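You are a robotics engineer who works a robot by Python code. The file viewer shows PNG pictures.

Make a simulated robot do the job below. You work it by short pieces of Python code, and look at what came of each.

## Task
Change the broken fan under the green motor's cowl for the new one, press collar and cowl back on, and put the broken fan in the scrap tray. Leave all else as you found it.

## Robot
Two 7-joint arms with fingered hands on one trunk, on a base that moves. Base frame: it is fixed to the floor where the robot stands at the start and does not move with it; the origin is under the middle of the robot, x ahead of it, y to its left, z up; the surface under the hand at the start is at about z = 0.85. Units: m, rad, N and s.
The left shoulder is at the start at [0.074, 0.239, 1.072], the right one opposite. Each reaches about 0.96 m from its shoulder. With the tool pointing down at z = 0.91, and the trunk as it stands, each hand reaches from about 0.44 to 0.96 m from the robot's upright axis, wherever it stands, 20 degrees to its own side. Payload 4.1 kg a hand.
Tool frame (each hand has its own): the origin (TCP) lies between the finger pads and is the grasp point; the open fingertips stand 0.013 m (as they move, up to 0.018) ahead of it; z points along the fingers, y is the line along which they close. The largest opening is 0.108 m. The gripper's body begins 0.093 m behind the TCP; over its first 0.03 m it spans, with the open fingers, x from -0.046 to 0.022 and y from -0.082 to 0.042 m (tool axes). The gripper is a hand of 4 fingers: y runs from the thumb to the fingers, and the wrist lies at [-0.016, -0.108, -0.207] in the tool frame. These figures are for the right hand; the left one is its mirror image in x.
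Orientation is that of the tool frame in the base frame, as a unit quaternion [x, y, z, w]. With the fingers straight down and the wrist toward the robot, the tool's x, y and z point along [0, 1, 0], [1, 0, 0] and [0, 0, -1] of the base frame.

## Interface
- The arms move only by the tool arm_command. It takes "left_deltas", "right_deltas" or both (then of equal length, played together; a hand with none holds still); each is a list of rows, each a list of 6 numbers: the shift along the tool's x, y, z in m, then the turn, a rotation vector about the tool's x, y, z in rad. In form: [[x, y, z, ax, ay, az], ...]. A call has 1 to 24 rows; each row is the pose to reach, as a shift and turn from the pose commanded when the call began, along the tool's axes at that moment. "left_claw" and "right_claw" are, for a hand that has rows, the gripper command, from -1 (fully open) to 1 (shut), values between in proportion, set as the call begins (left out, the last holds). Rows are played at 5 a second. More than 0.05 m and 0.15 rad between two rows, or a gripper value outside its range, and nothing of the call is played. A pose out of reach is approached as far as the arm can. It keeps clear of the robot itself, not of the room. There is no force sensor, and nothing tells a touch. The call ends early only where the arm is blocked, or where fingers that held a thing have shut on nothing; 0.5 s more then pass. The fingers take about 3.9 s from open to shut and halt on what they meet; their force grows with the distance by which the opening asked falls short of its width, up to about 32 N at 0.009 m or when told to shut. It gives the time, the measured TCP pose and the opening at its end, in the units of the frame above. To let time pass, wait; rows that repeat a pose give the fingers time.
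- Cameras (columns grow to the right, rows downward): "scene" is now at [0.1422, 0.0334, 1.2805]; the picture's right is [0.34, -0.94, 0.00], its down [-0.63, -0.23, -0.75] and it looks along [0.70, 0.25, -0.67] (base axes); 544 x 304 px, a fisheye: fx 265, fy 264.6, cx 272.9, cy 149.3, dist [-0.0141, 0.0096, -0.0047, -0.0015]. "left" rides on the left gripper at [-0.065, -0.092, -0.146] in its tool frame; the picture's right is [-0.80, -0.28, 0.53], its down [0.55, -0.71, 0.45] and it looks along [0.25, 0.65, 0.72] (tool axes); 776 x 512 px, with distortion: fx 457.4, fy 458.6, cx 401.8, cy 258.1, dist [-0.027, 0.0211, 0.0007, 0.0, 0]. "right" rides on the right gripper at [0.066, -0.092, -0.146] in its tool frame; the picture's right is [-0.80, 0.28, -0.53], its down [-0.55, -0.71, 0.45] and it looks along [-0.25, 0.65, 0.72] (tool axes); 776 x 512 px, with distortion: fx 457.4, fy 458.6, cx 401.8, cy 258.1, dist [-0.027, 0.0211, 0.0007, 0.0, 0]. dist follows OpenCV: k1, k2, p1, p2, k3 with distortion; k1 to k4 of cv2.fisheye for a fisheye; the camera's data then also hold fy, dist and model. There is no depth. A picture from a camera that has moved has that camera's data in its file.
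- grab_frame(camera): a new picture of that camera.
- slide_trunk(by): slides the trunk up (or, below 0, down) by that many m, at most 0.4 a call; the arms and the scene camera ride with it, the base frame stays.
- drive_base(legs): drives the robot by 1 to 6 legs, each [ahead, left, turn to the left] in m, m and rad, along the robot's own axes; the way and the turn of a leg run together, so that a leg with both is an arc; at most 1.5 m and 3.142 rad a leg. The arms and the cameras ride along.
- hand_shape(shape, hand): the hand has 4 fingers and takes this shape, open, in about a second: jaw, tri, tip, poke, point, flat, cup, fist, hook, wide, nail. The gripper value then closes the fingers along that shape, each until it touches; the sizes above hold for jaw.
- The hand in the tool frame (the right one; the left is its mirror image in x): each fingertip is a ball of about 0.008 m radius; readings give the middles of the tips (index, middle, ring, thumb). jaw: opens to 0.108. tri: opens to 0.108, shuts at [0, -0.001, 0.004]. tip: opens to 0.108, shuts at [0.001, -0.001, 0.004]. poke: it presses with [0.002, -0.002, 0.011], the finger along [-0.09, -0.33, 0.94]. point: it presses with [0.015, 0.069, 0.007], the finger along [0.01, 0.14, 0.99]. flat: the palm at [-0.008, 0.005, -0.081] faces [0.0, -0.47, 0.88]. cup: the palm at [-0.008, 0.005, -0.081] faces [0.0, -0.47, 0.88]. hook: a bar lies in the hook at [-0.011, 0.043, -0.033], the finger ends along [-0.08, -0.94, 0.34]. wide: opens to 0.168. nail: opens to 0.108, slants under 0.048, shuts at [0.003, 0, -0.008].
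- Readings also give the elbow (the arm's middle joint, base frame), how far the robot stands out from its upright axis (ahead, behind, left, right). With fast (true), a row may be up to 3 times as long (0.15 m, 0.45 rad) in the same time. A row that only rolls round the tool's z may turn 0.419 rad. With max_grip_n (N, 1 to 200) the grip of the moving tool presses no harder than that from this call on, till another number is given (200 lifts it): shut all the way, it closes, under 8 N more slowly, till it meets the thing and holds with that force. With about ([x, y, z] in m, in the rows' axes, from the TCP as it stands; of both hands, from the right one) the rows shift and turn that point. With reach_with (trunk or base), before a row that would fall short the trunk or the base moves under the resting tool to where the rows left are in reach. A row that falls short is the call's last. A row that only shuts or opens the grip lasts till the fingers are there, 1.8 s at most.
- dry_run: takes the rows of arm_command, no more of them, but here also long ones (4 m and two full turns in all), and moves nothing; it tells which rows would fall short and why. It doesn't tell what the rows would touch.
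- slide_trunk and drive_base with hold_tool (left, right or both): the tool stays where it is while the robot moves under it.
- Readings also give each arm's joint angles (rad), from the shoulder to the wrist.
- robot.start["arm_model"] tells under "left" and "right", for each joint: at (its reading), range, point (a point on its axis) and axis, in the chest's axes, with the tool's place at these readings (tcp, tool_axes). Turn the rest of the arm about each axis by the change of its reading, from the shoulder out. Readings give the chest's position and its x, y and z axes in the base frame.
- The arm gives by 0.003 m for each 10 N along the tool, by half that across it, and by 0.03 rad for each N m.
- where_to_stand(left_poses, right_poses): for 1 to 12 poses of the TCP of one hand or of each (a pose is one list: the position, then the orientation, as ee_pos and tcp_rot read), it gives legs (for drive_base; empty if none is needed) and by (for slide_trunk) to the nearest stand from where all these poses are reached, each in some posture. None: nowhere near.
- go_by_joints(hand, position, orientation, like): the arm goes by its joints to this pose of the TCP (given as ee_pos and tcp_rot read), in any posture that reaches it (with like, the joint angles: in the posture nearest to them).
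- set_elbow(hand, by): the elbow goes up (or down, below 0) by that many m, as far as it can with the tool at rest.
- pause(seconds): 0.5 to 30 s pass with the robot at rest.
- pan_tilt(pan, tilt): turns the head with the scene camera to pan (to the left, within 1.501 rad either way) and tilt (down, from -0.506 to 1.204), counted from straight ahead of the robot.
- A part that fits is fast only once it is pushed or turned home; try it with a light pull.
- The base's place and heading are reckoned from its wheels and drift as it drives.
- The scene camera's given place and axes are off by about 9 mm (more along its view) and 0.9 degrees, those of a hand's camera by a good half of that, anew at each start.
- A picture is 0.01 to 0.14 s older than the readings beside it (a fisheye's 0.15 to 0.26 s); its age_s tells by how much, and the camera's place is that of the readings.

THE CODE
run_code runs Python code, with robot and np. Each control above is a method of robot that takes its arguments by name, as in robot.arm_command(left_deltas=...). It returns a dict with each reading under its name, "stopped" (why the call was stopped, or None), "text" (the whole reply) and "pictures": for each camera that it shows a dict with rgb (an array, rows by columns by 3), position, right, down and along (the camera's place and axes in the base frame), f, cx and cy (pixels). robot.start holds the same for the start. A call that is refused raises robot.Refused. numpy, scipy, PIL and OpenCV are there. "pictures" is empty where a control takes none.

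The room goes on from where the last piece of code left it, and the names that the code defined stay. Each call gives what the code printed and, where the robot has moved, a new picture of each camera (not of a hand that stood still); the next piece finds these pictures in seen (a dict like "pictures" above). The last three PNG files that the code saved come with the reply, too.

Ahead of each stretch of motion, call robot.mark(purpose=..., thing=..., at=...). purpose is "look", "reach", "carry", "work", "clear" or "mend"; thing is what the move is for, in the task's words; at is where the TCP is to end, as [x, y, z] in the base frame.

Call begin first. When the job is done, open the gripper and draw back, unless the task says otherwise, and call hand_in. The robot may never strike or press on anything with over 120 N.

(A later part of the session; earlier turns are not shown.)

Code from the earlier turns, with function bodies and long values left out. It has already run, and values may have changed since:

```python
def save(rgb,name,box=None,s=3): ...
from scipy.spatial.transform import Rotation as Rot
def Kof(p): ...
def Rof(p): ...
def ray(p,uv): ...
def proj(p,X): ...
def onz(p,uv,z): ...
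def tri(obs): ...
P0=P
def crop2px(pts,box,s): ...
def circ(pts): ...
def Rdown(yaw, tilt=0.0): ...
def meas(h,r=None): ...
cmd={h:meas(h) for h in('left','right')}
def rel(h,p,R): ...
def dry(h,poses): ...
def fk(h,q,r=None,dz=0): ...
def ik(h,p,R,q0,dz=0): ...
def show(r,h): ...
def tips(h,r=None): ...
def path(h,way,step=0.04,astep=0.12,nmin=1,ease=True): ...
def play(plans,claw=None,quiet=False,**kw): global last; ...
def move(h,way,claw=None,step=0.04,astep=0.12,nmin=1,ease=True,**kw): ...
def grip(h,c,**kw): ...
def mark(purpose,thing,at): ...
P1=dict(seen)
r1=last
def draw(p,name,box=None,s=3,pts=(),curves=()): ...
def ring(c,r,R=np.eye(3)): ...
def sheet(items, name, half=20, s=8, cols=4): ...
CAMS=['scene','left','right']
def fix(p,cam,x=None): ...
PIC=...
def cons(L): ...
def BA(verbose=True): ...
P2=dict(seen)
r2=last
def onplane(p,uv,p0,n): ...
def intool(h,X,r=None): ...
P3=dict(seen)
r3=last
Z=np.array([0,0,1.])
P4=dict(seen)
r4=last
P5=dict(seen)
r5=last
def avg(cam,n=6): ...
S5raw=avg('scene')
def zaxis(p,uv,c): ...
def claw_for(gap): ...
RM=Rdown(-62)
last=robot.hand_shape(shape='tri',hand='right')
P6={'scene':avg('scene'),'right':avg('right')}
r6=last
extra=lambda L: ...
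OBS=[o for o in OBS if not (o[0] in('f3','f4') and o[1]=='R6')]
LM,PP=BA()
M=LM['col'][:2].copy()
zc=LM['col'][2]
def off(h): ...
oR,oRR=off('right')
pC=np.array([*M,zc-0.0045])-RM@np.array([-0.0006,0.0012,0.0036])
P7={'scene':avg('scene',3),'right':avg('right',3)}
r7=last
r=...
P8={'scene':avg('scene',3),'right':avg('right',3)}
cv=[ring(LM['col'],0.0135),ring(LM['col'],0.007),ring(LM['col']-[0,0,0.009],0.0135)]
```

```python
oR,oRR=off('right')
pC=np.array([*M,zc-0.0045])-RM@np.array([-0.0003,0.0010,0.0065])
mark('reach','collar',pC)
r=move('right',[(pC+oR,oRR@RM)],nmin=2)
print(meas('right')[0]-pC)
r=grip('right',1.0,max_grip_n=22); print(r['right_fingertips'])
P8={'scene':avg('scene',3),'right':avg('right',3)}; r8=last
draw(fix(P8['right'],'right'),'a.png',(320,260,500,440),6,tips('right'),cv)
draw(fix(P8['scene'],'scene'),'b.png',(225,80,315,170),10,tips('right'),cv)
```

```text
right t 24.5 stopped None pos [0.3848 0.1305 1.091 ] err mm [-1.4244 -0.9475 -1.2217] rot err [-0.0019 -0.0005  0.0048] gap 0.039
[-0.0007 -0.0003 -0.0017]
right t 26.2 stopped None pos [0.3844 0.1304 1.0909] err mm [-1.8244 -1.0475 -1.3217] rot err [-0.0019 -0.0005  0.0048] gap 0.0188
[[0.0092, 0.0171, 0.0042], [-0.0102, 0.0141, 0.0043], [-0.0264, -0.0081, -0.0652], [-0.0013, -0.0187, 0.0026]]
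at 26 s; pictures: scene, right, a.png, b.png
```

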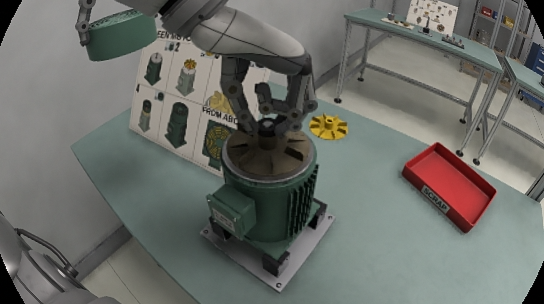

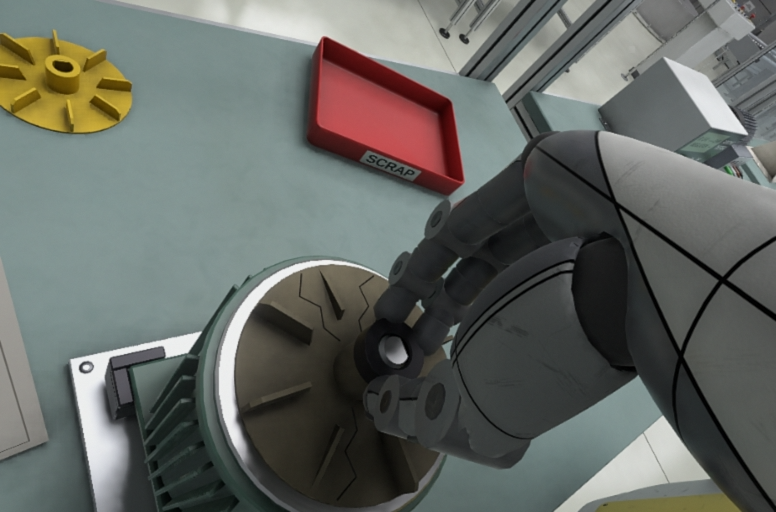

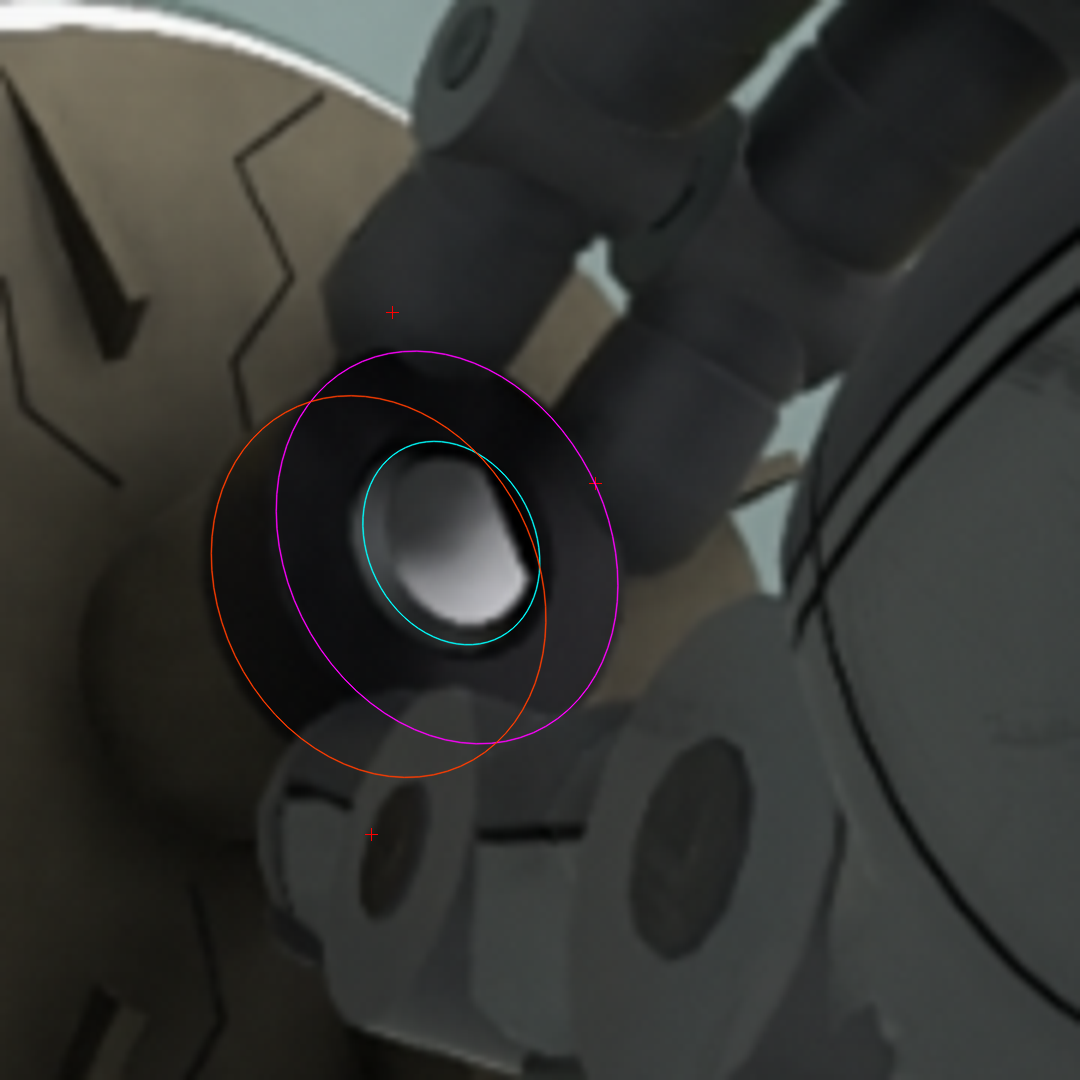

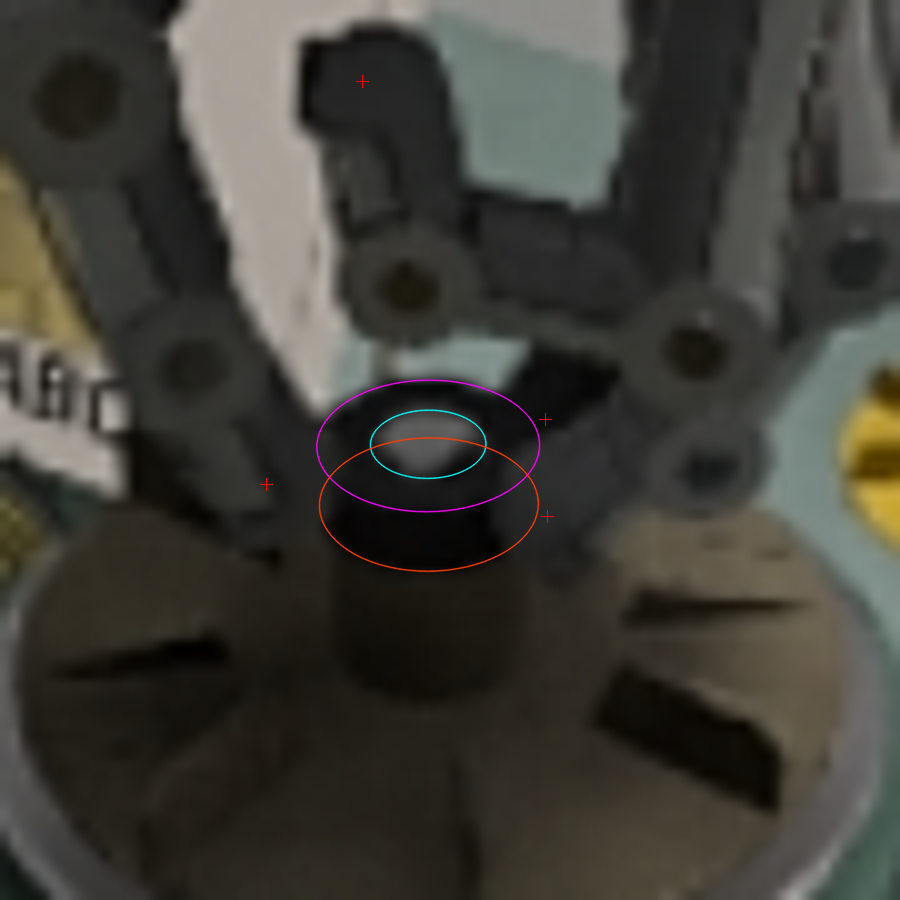

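```python
col_cmd=cmd['right']; col_meas=meas('right')
mark('work','collar',col_cmd[0]+0.025*Z)
r=move('right',[(col_cmd[0]+0.025*Z,col_cmd[1])],step=0.004); print(r['right_fingertips'])
P9={'scene':avg('scene',3),'right':avg('right',3)}; r9=last
draw(fix(P9['right'],'right'),'a.png',(300,260,500,450),6,tips('right'),cv)
draw(fix(P9['scene'],'scene'),'b.png',(225,70,315,160),10,tips('right'),cv)
```

```text
right t 28.3 stopped None pos [0.3852 0.1315 1.1181] err mm [-1.0244  0.0525  0.8783] rot err [-0.0019 -0.0005  0.0048] gap 0.0158
[[0.0113, 0.0195, 0.0049], [-0.0099, 0.0101, 0.0032], [-0.0272, -0.0041, -0.0711], [-0.0002, -0.0156, 0.0017]]
at 28 s; pictures: scene, right, a.png, b.png
```

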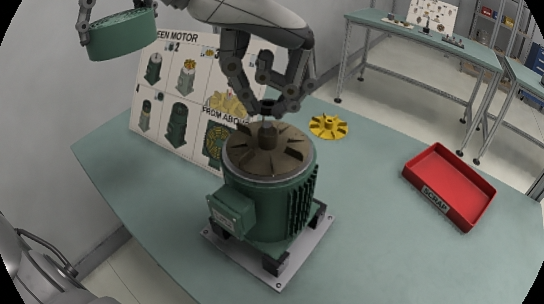

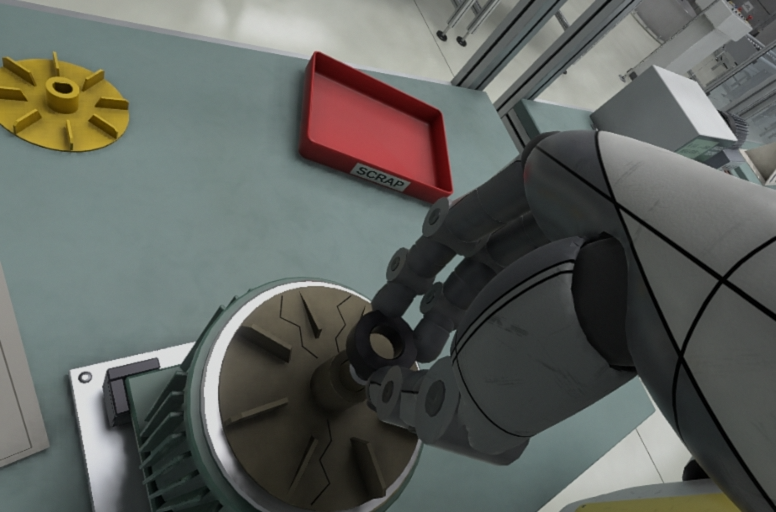

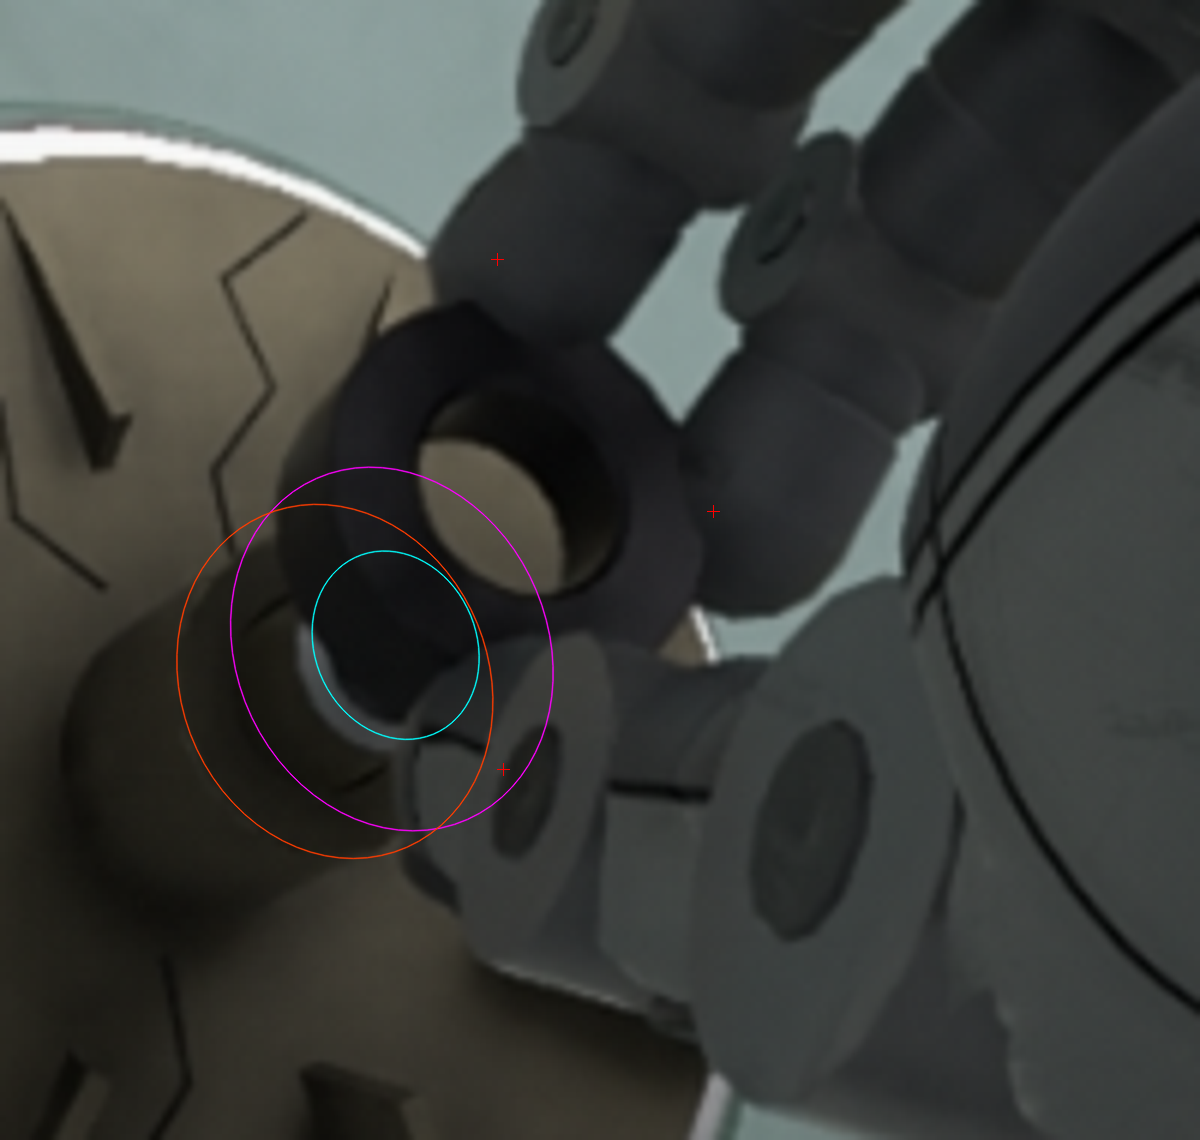

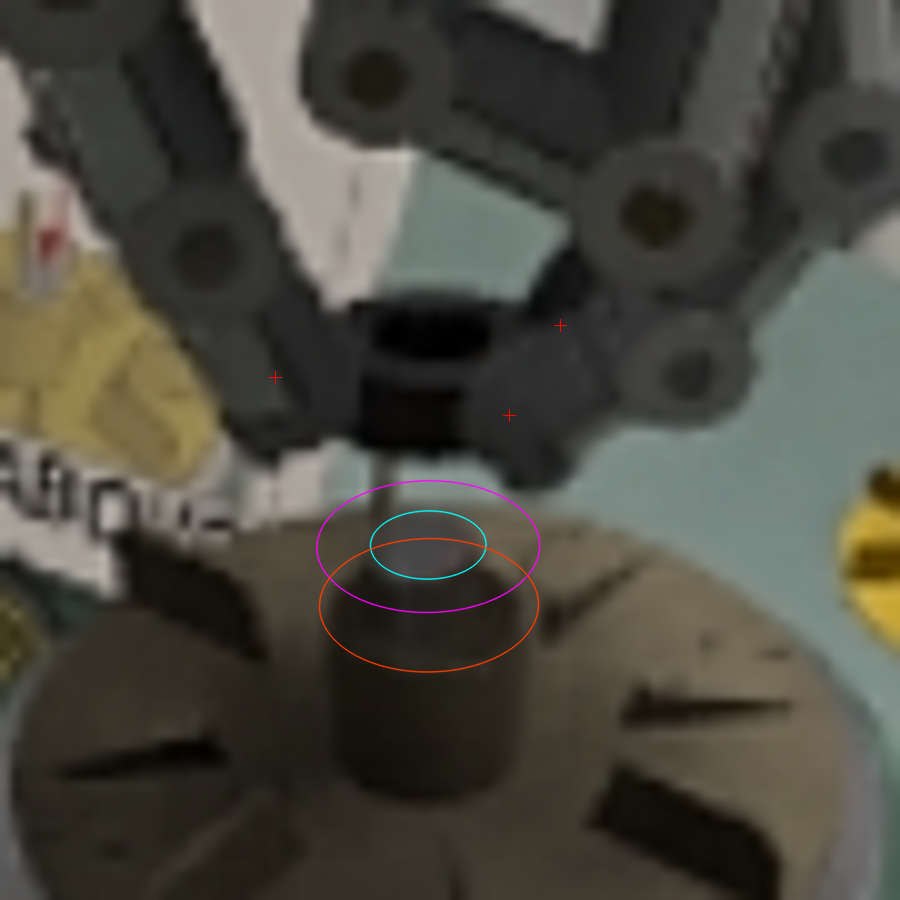

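```python
RC=Rdown(15); pT=np.array([0.54,-0.05,0.8645])
mark('carry','collar',pT)
r=move('right',[([0.43,0.06,1.125],Rdown(-45)),([0.52,-0.035,1.06],Rdown(-5)),([0.54,-0.05,0.96],RC),(pT+0.012*Z,RC)],max_grip_n=12); print(r['right_fingertips'])
```

```text
right t 31.8 stopped None pos [ 0.5378 -0.0515  0.8768] err mm [-2.2 -1.5  0.3] rot err [ 0.0044 -0.0008 -0.0008] gap 0.0173
[[0.0091, 0.019, 0.0038], [-0.0089, 0.0109, 0.0043], [-0.0272, -0.0041, -0.0711], [-0.0003, -0.0182, 0.0035]]
at 32 s; pictures: scene, right
```

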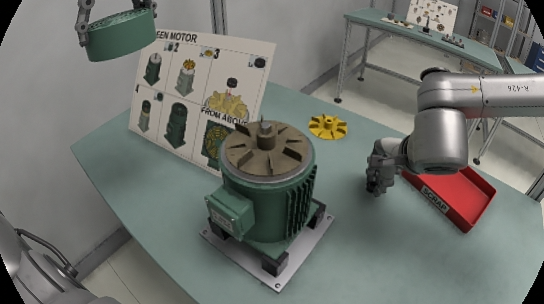

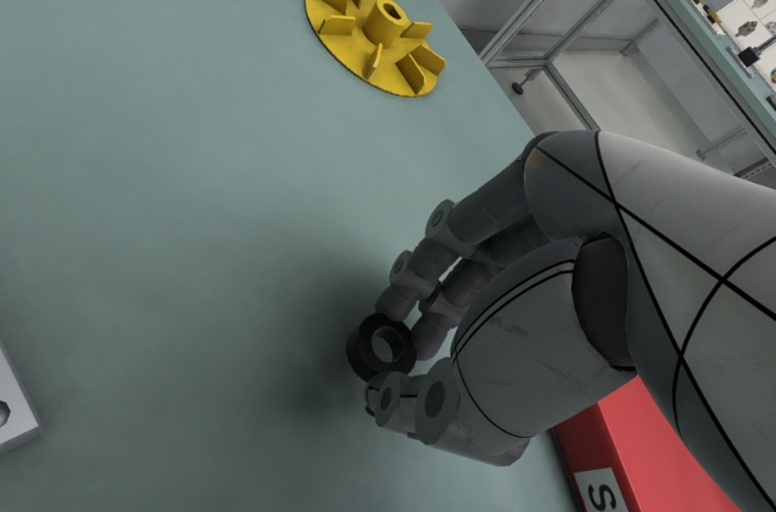

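```python
P10={'scene':avg('scene',6),'right':avg('right',4)}; r10=last
R10=fix(P10['right'],'right'); H=LM['hub']
draw(R10,'a.png',(295,0,455,105),9,[],[ring(H,0.0124),ring(H,0.007),ring(H-[0,0,0.0215],0.0124),ring(H-[0,0,0.0215],0.0537)])
draw(fix(P10['scene'],'scene'),'b.png',(225,100,315,190),10,[],cv)
save(P10['right']['rgb'],'c.png',(0,380,80,470),10)
```

```text
at 32 s; pictures: a.png, b.png, c.png
```

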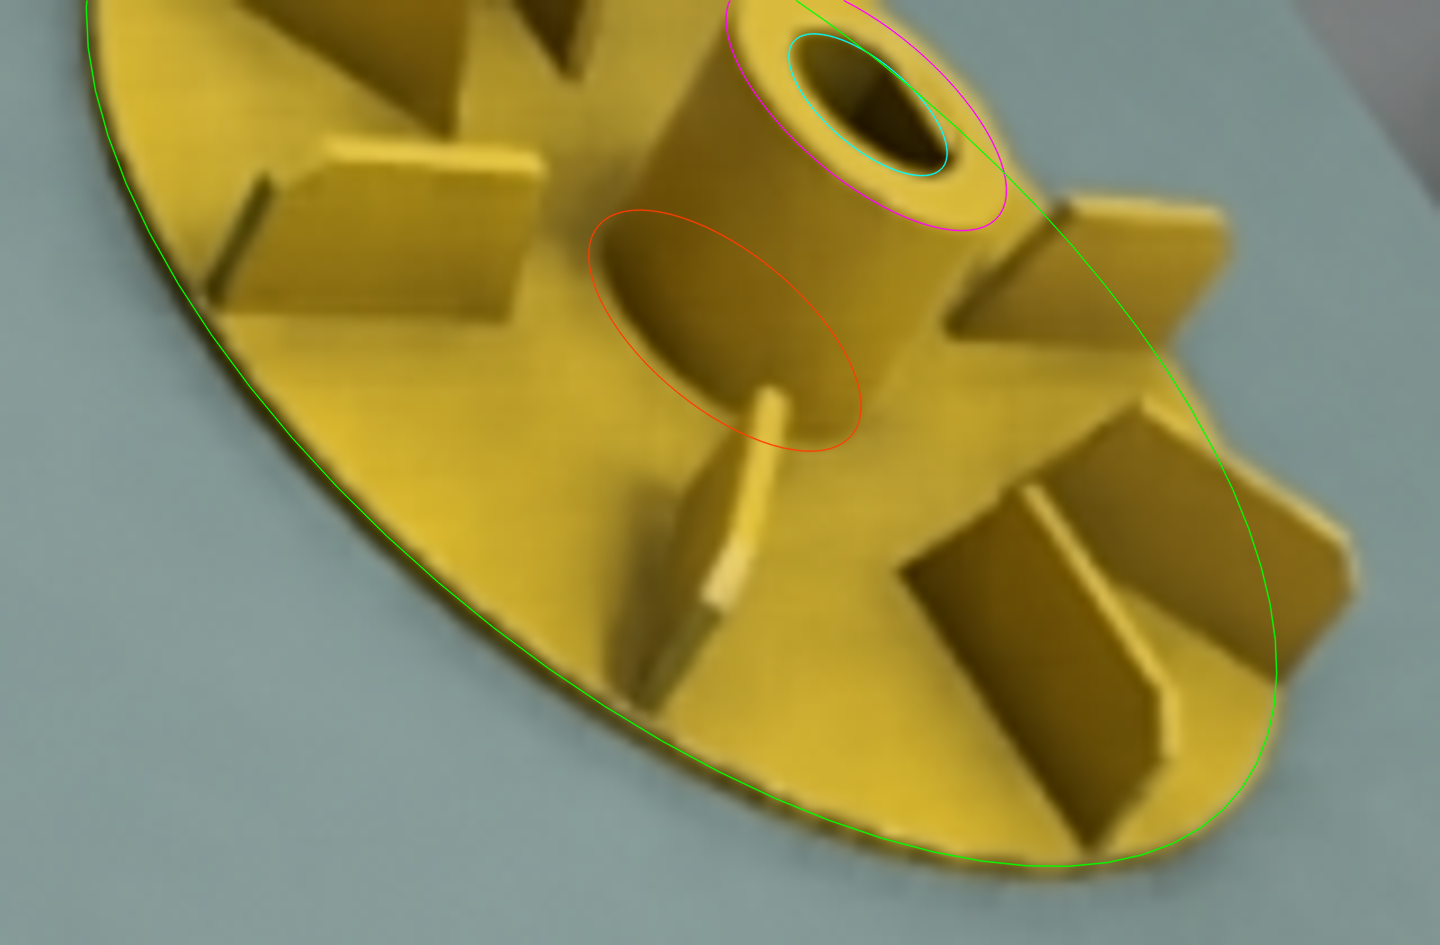

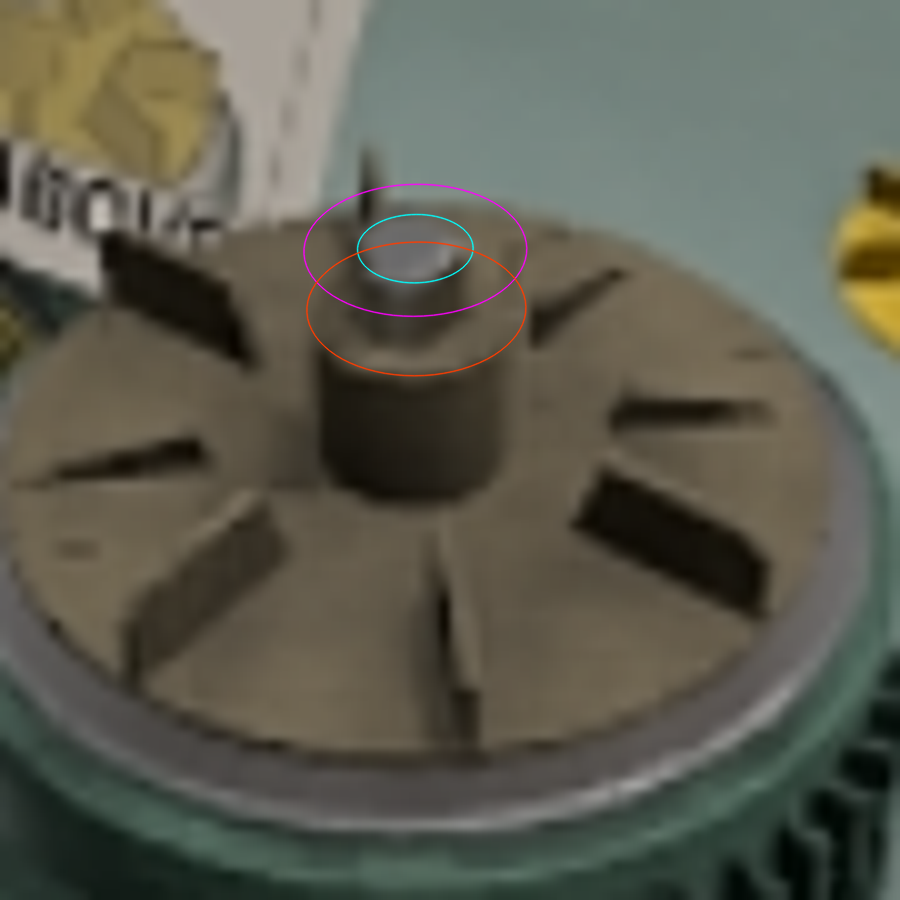

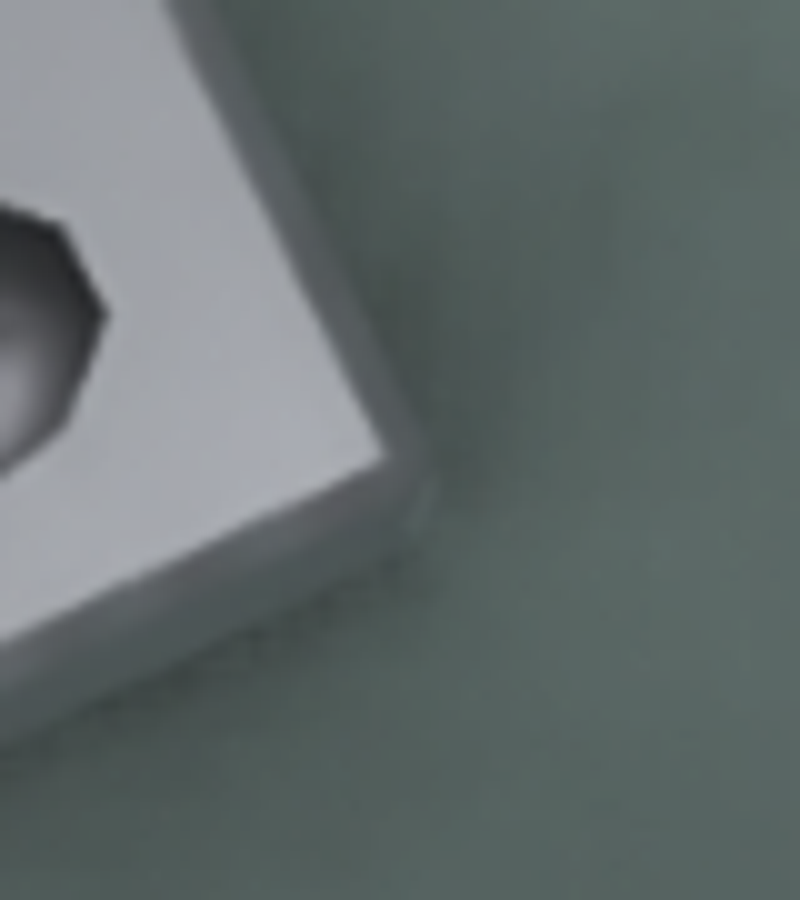

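```python
pT=np.array([0.54,-0.05,0.8635])
mark('carry','collar',pT)
r=move('right',[(pT,RC)],step=0.005); print(r['right_fingertips'])
a0=avg('right',2)
mark('clear','collar',pT)
r=grip('right',claw_for(0.04)); print(r['right_fingertips'])
P11={'right':avg('right',3)}; r11=last
save(a0['rgb'],'a.png',(320,270,480,430),6)
save(P11['right']['rgb'],'b.png',(320,270,480,430),6)
# blade geometry of the new fan
b=(295,0)
pts=onz(R10,crop2px([(215,310),(505,322),(900,570),(1087,855),(945,330),(1160,347),(640,712)],b,9),0.8535)-H
print(np.hypot(pts[:,0],pts[:,1]),np.degrees(np.arctan2(pts[:,1],pts[:,0])))
d=pts[3]-pts[2]; n=np.cross(d,Z)
q=onplane(R10,crop2px([(1020,488),(1160,695),(1165,755)],b,9),pts[2]+H,n)-H; print(np.hypot(q[:,0],q[:,1]),q[:,2])
```

```text
right t 33.1 stopped None pos [ 0.5384 -0.0513  0.8628] err mm [-1.6 -1.3 -0.7] rot err [ 0.0044 -0.0008 -0.0008] gap 0.0172
[[0.0101, 0.0184, 0.0042], [-0.0096, 0.0119, 0.0039], [-0.0272, -0.0041, -0.0711], [-0.0003, -0.0182, 0.0035]]
right t 34.8 stopped None pos [ 0.5385 -0.0513  0.863 ] err mm [-1.5 -1.3 -0.5] rot err [ 0.0044 -0.0008 -0.0008] gap 0.04
[[0.0087, 0.0286, 0.0031], [-0.0095, 0.0282, 0.0045], [-0.0273, -0.0068, -0.0601], [-0.0021, -0.0272, 0.0026]]
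[0.052  0.0242 0.0247 0.0529 0.0267 0.0547 0.0522] [ 162.7166  163.1729 -105.1691 -107.104   -15.8478  -17.6439 -152.2048]
[0.0291 0.0494 0.0528] [-0.0084 -0.0082 -0.0107]
at 35 s; pictures: scene, right, a.png, b.png
```

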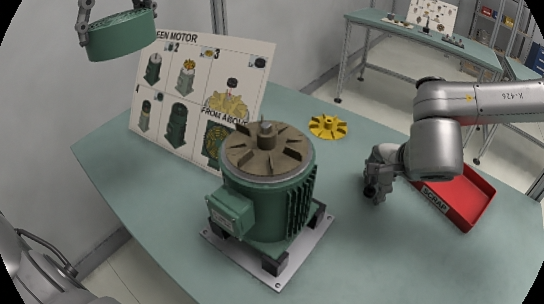

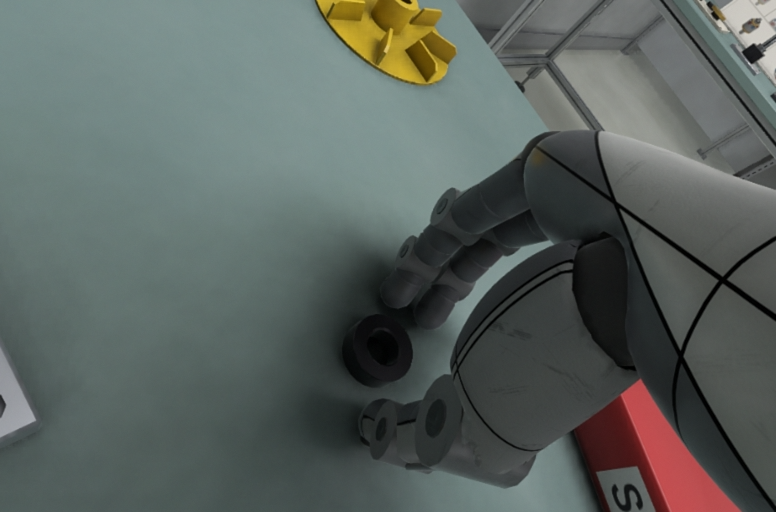

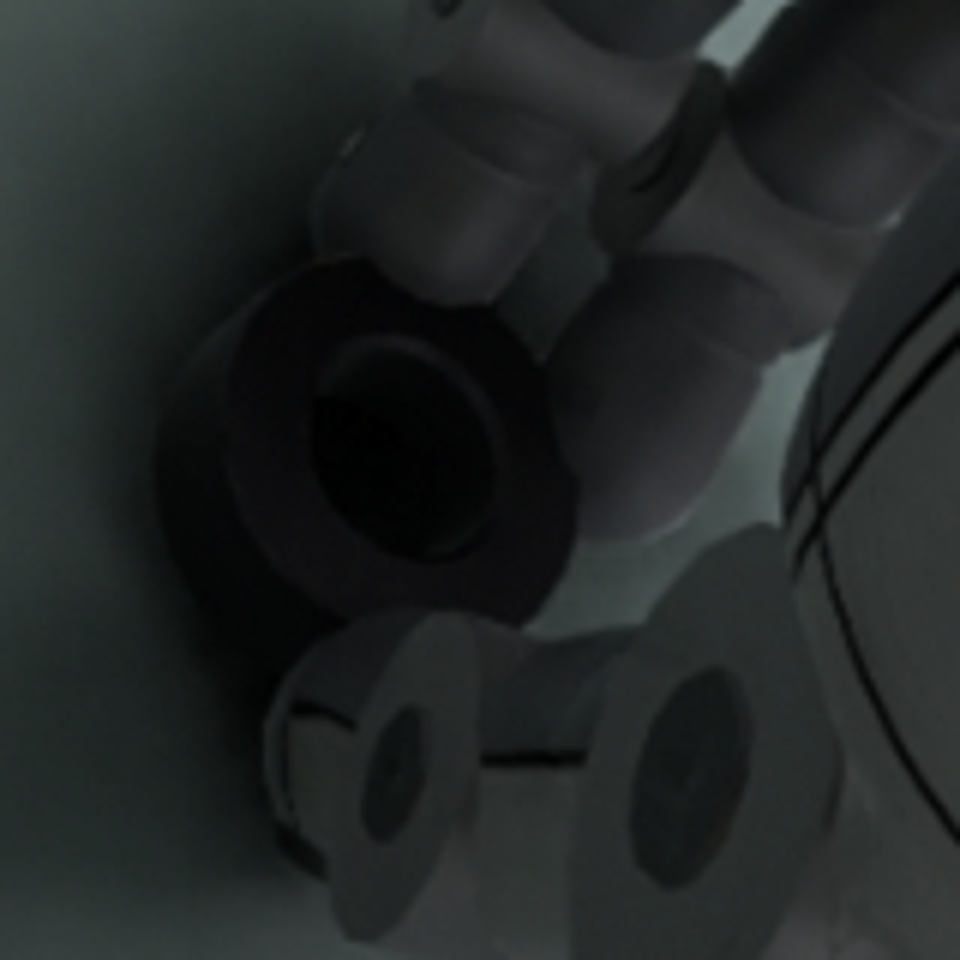

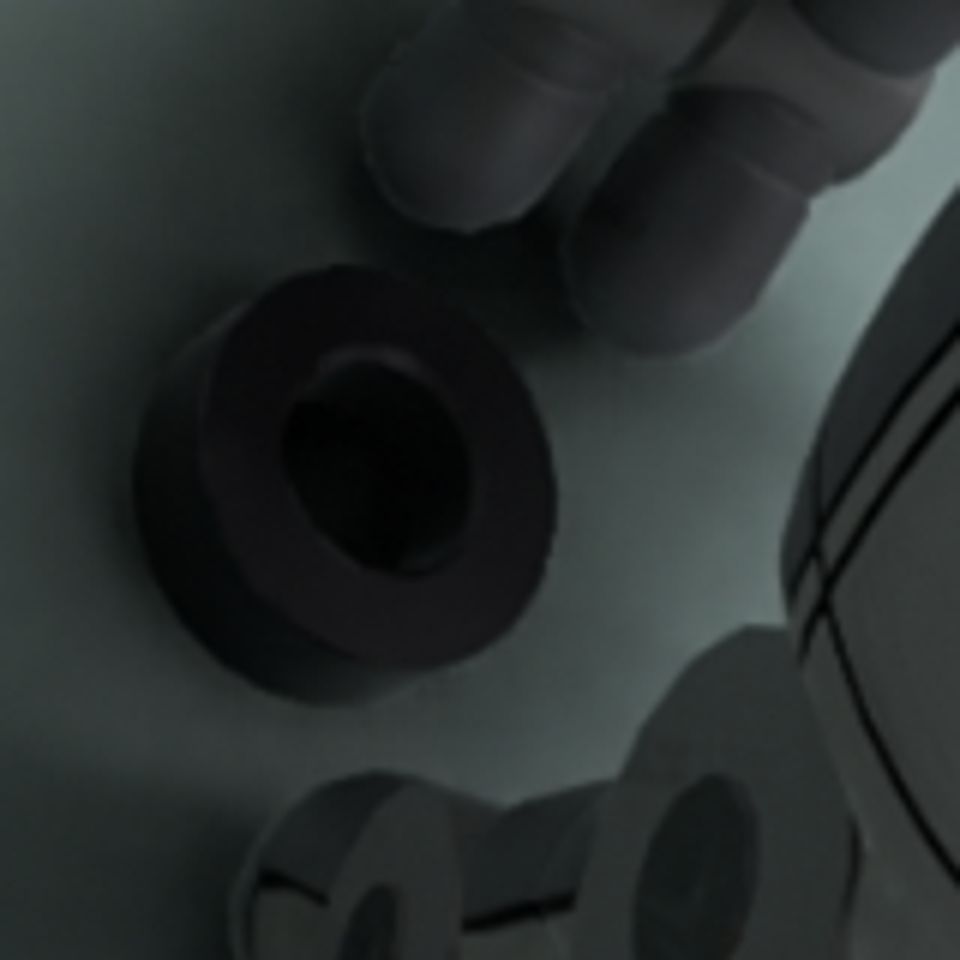

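```python
colT_cmd=cmd['right']
pF=np.array([*M,1.0815])-RM@np.array([-0.0017,0.0018,0.0])
mark('reach','broken fan',pF)
r=move('right',[([0.54,-0.05,0.95],RC),([0.52,-0.035,1.07],Rdown(-10)),([0.43,0.07,1.135],Rdown(-50)),(pF+0.03*Z,RM)],claw=claw_for(0.034))
print(r['right_fingertips'])
P12={'scene':avg('scene',3),'right':avg('right',3)}; r12=last
cv=[ring(LM['col'],0.0055),ring(LM['col']-[0,0,0.0095],0.012),ring(LM['col']-[0,0,0.0305],0.012),ring(LM['col']-[0,0,0.0305],0.0537)]
draw(fix(P12['right'],'right'),'a.png',(200,250,480,512),4,tips('right'),cv)
```

```text
right t 38.4 stopped None pos [0.386  0.1315 1.1131] err mm [-0.3872 -0.6287  1.6   ] rot err [0.0019 0.0005 0.0003] gap 0.0354
[[0.0094, 0.0247, 0.0038], [-0.0089, 0.0246, 0.0037], [-0.0272, -0.0077, -0.0589], [-0.0025, -0.0252, 0.0033]]
at 38 s; pictures: scene, right, a.png
```

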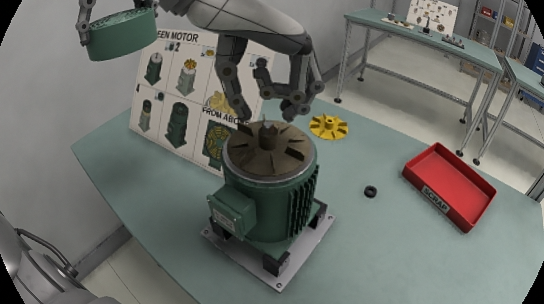

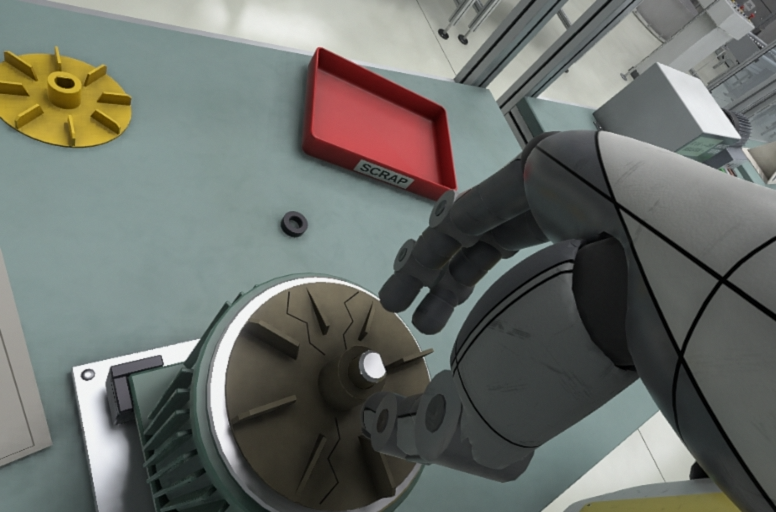

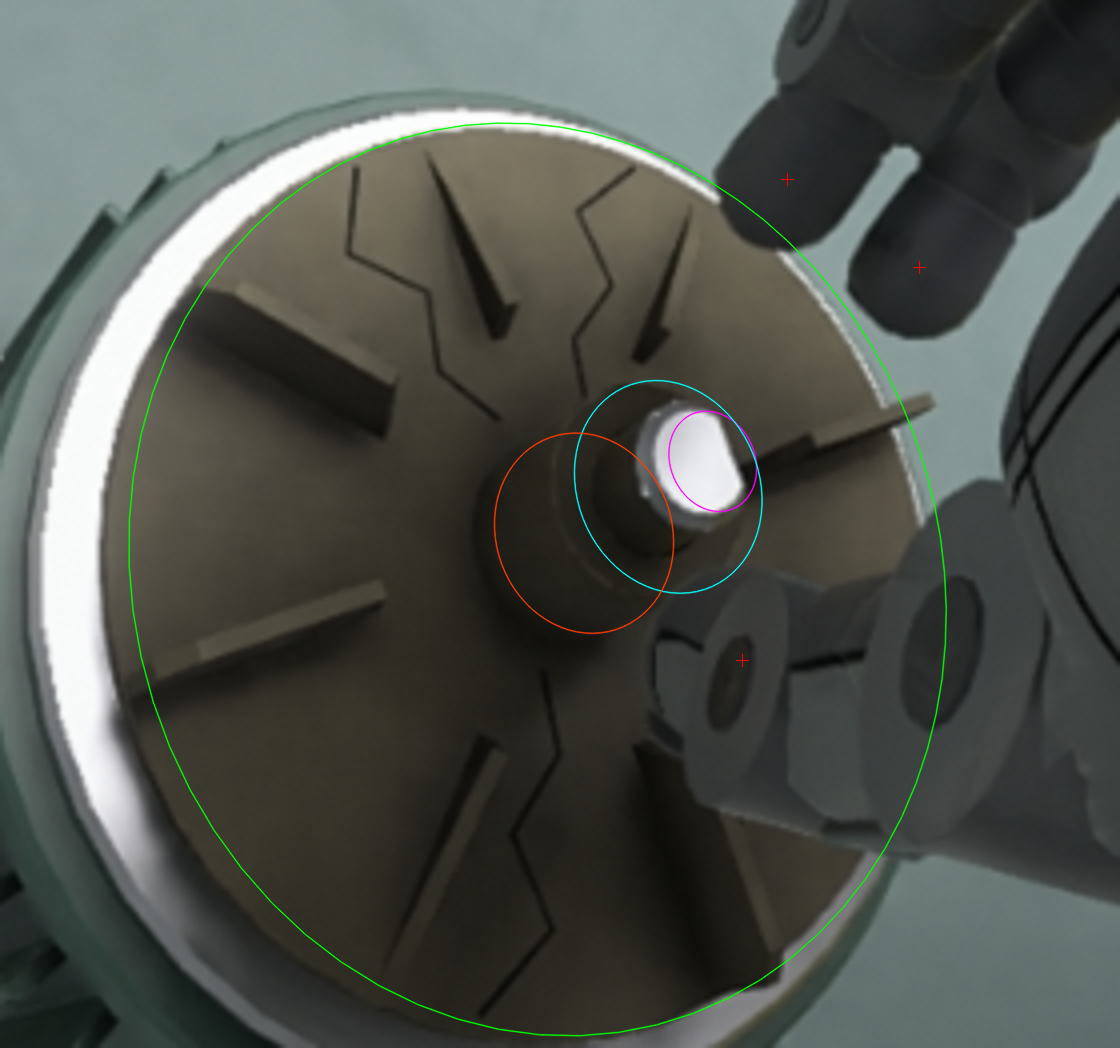

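```python
def camT(p,r,h):
    pp,R=meas(h,r); return R.T@(p['position']-pp), R.T@Rof(p)
Ts=[camT(p,r,'right') for p,r in [(P0['right'],robot.start),(P6['right'],r6),(P7['right'],r7),(P8['right'],r8),(P9['right'],r9),(P10['right'],r10),(P12['right'],r12)]]
for t,R in Ts: print(t,Rot.from_matrix(R).as_rotvec())
TC={'right':(np.mean([t for t,R in Ts],0),Rot.from_matrix([R for t,R in Ts]).mean().as_matrix())}
Ts=[camT(p,r,'left') for p,r in [(P0['left'],robot.start),(P1['left'],r1),(P2['left'],r2),(P3['left'],r3),(P4['left'],r4),(P5['left'],r5)]]
TC['left']=(np.mean([t for t,R in Ts],0),Rot.from_matrix([R for t,R in Ts]).mean().as_matrix())
it=[]
for n,p in [('6',P6),('7',P7),('8',P8),('9',P9),('12',P12)]:
    q=fix(p['right'],'right')
    it+=[(k+n,q,proj(q,LM[k])[0]) for k in('col','hC','hub')]
    q=fix(p['scene'],'scene')
    it+=[(k+n,q,proj(q,LM[k])[0]) for k in('col','hA')]
sheet(it,'a.png',20,7,5)
```

```text
[ 0.0662 -0.0922 -0.1451] [-0.5959  0.8359  2.4679]
[ 0.0646 -0.0914 -0.1446] [-0.6005  0.8438  2.466 ]
[ 0.0653 -0.0914 -0.1465] [-0.5972  0.8416  2.4665]
[ 0.066  -0.0917 -0.1473] [-0.5996  0.8393  2.466 ]
[ 0.065  -0.0909 -0.1451] [-0.599   0.8372  2.4677]
[ 0.0656 -0.0921 -0.1451] [-0.5974  0.8418  2.4658]
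[ 0.0668 -0.092  -0.1438] [-0.5989  0.8397  2.4673]
at 38 s; pictures: a.png
```

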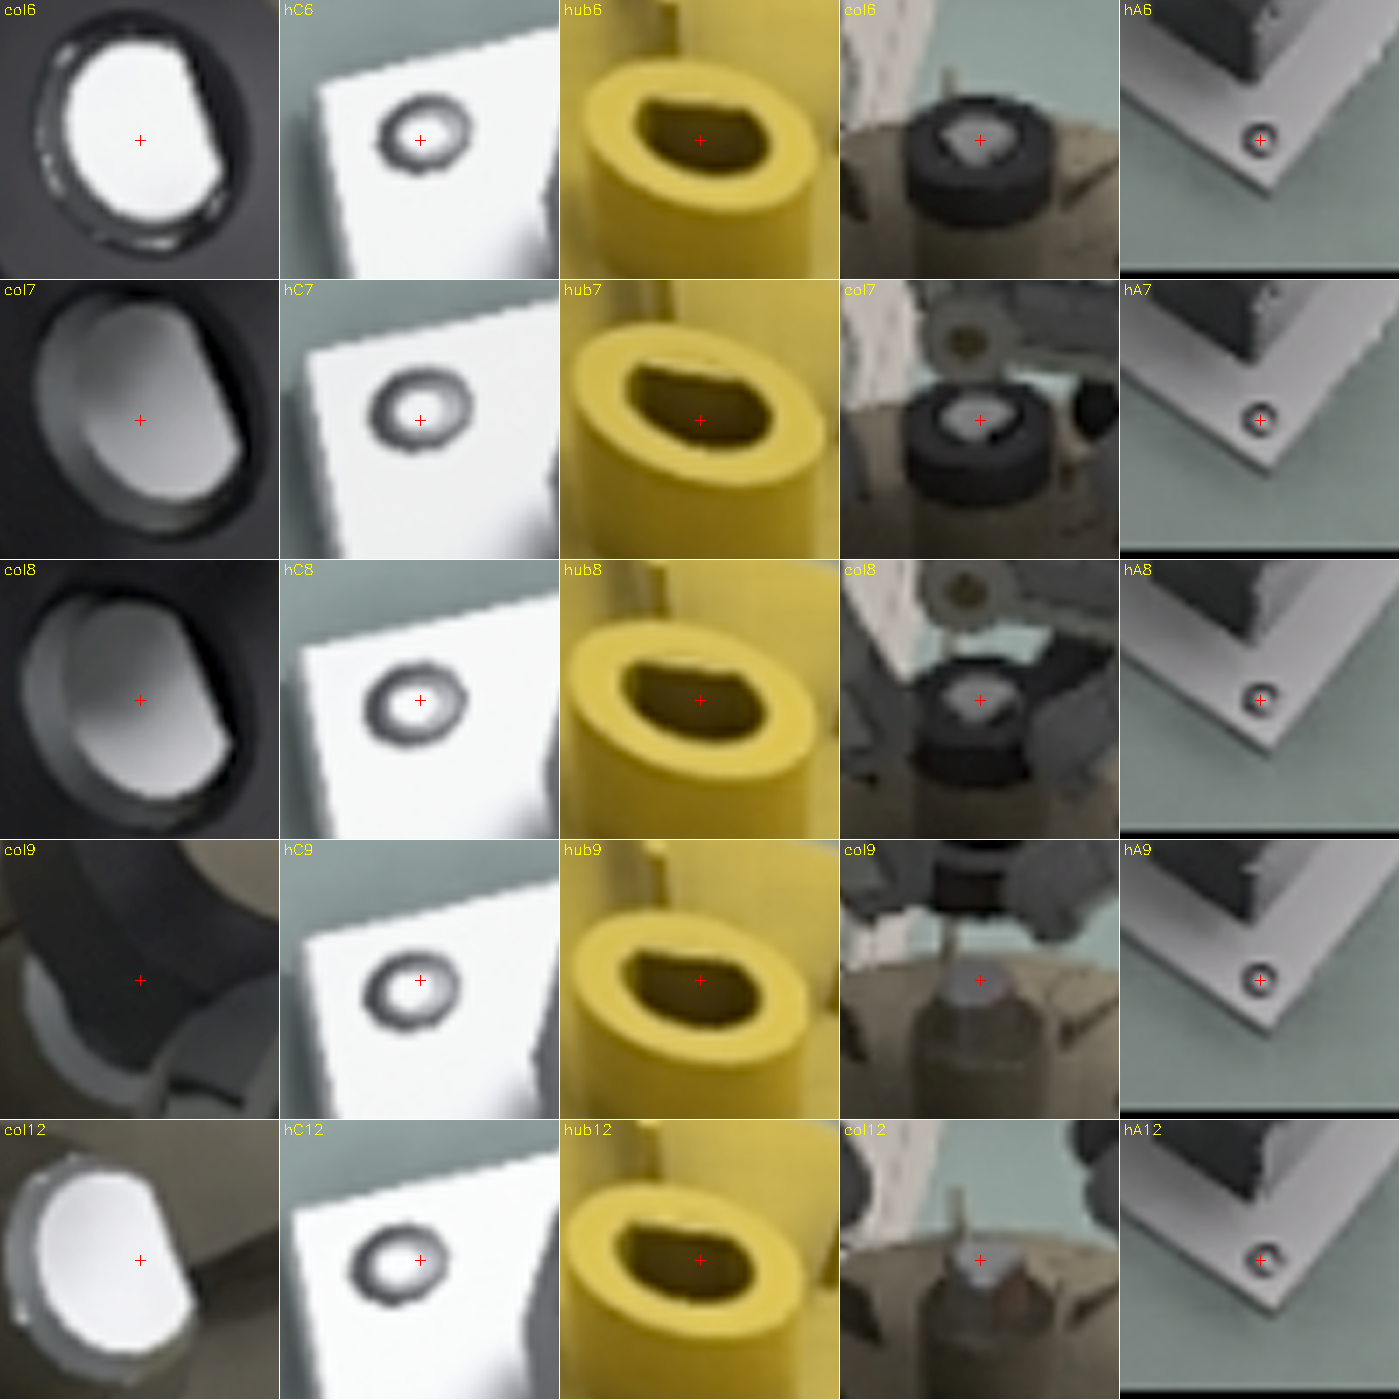

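```python
TC['right']=(np.array([0.0656,-0.0918,-0.1458]),TC['right'][1]); TC['left']=(np.array([-0.0654,-0.0918,-0.1458]),TC['left'][1])
def camat(p,h,pose):
    q=dict(p); t,R=TC[h]; q['position']=pose[0]+pose[1]@t; q['right'],q['down'],q['along']=(pose[1]@R).T; return fix(q,h)
def toolcam(p,h): return camat(p,h,(np.zeros(3),np.eye(3)))
def fused(p,r,h):
    t,Rt=TC[h]; R2=Rof(p)@Rt.T; p1,R1=meas(h,r); R=Rot.from_matrix([R1,R2]).mean().as_matrix()
    return (p1+p['position']-R@t)/2,R
for n,p,r,d in [('6',P6,r6,(0.9,-1.3)),('7',P7,r7,(3,-2.6)),('8',P8,r8,(1.4,0)),('12',P12,r12,(-3.2,0.2))]:
    uv=proj(fix(p['right'],'right'),LM['col'])[0]+d; po=fused(p['right'],r,'right')
    X=onz(camat(p['right'],'right',po),uv,1.091)[0]; print(n,po[0],X,(X-po[0])@po[1])
print(cmd['right'][0]-po[0])
```

```text
6 [0.3878 0.1291 1.1265] [0.3862 0.1298 1.091 ] [-0.0012 -0.0014  0.0355]
7 [0.3849 0.1316 1.0885] [0.3857 0.1286 1.091 ] [-0.0008  0.003  -0.0025]
8 [0.3846 0.1304 1.0917] [0.3854 0.13   1.091 ] [0.0006 0.0008 0.0007]
12 [0.3864 0.1319 1.1121] [0.3861 0.1303 1.091 ] [-0.001   0.0012  0.0211]
[-0.0001  0.0003 -0.0006]
at 38 s; pictures: none, as the robot has not moved
```

```python
pF2=pF+RM@np.array([0.0007,-0.0004,0])
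mark('reach','broken fan',pF2)
r=move('right',[(pF2,RM)],step=0.01); print(r['right_fingertips'])
r=grip('right',1.0,max_grip_n=14); print(r['right_fingertips'])
P13={'scene':avg('scene',3),'right':avg('right',4)}; r13=last
draw(camat(P13['right'],'right',fused(P13['right'],r13,'right')),'a.png',(220,215,500,512),4,tips('right'),cv)
draw(fix(P13['scene'],'scene'),'b.png',(215,90,325,190),9,tips('right'),cv)
```

```text
right t 39.9 stopped None pos [0.385  0.132  1.0834] err mm [-1.8175 -0.8105  1.9   ] rot err [-0.0019 -0.0005  0.0003] gap 0.0354
[[0.0094, 0.0247, 0.0038], [-0.0089, 0.0246, 0.0037], [-0.0272, -0.0077, -0.0589], [-0.0025, -0.0252, 0.0033]]
right t 41.6 stopped None pos [0.3848 0.132  1.0835] err mm [-2.0175 -0.8105  2.    ] rot err [-0.0005  0.0019  0.0003] gap 0.0185
[[0.0102, 0.0162, 0.0042], [-0.0104, 0.0146, 0.0037], [-0.0267, -0.0071, -0.0653], [-0.0003, -0.0176, 0.0034]]
at 42 s; pictures: scene, right, a.png, b.png
```

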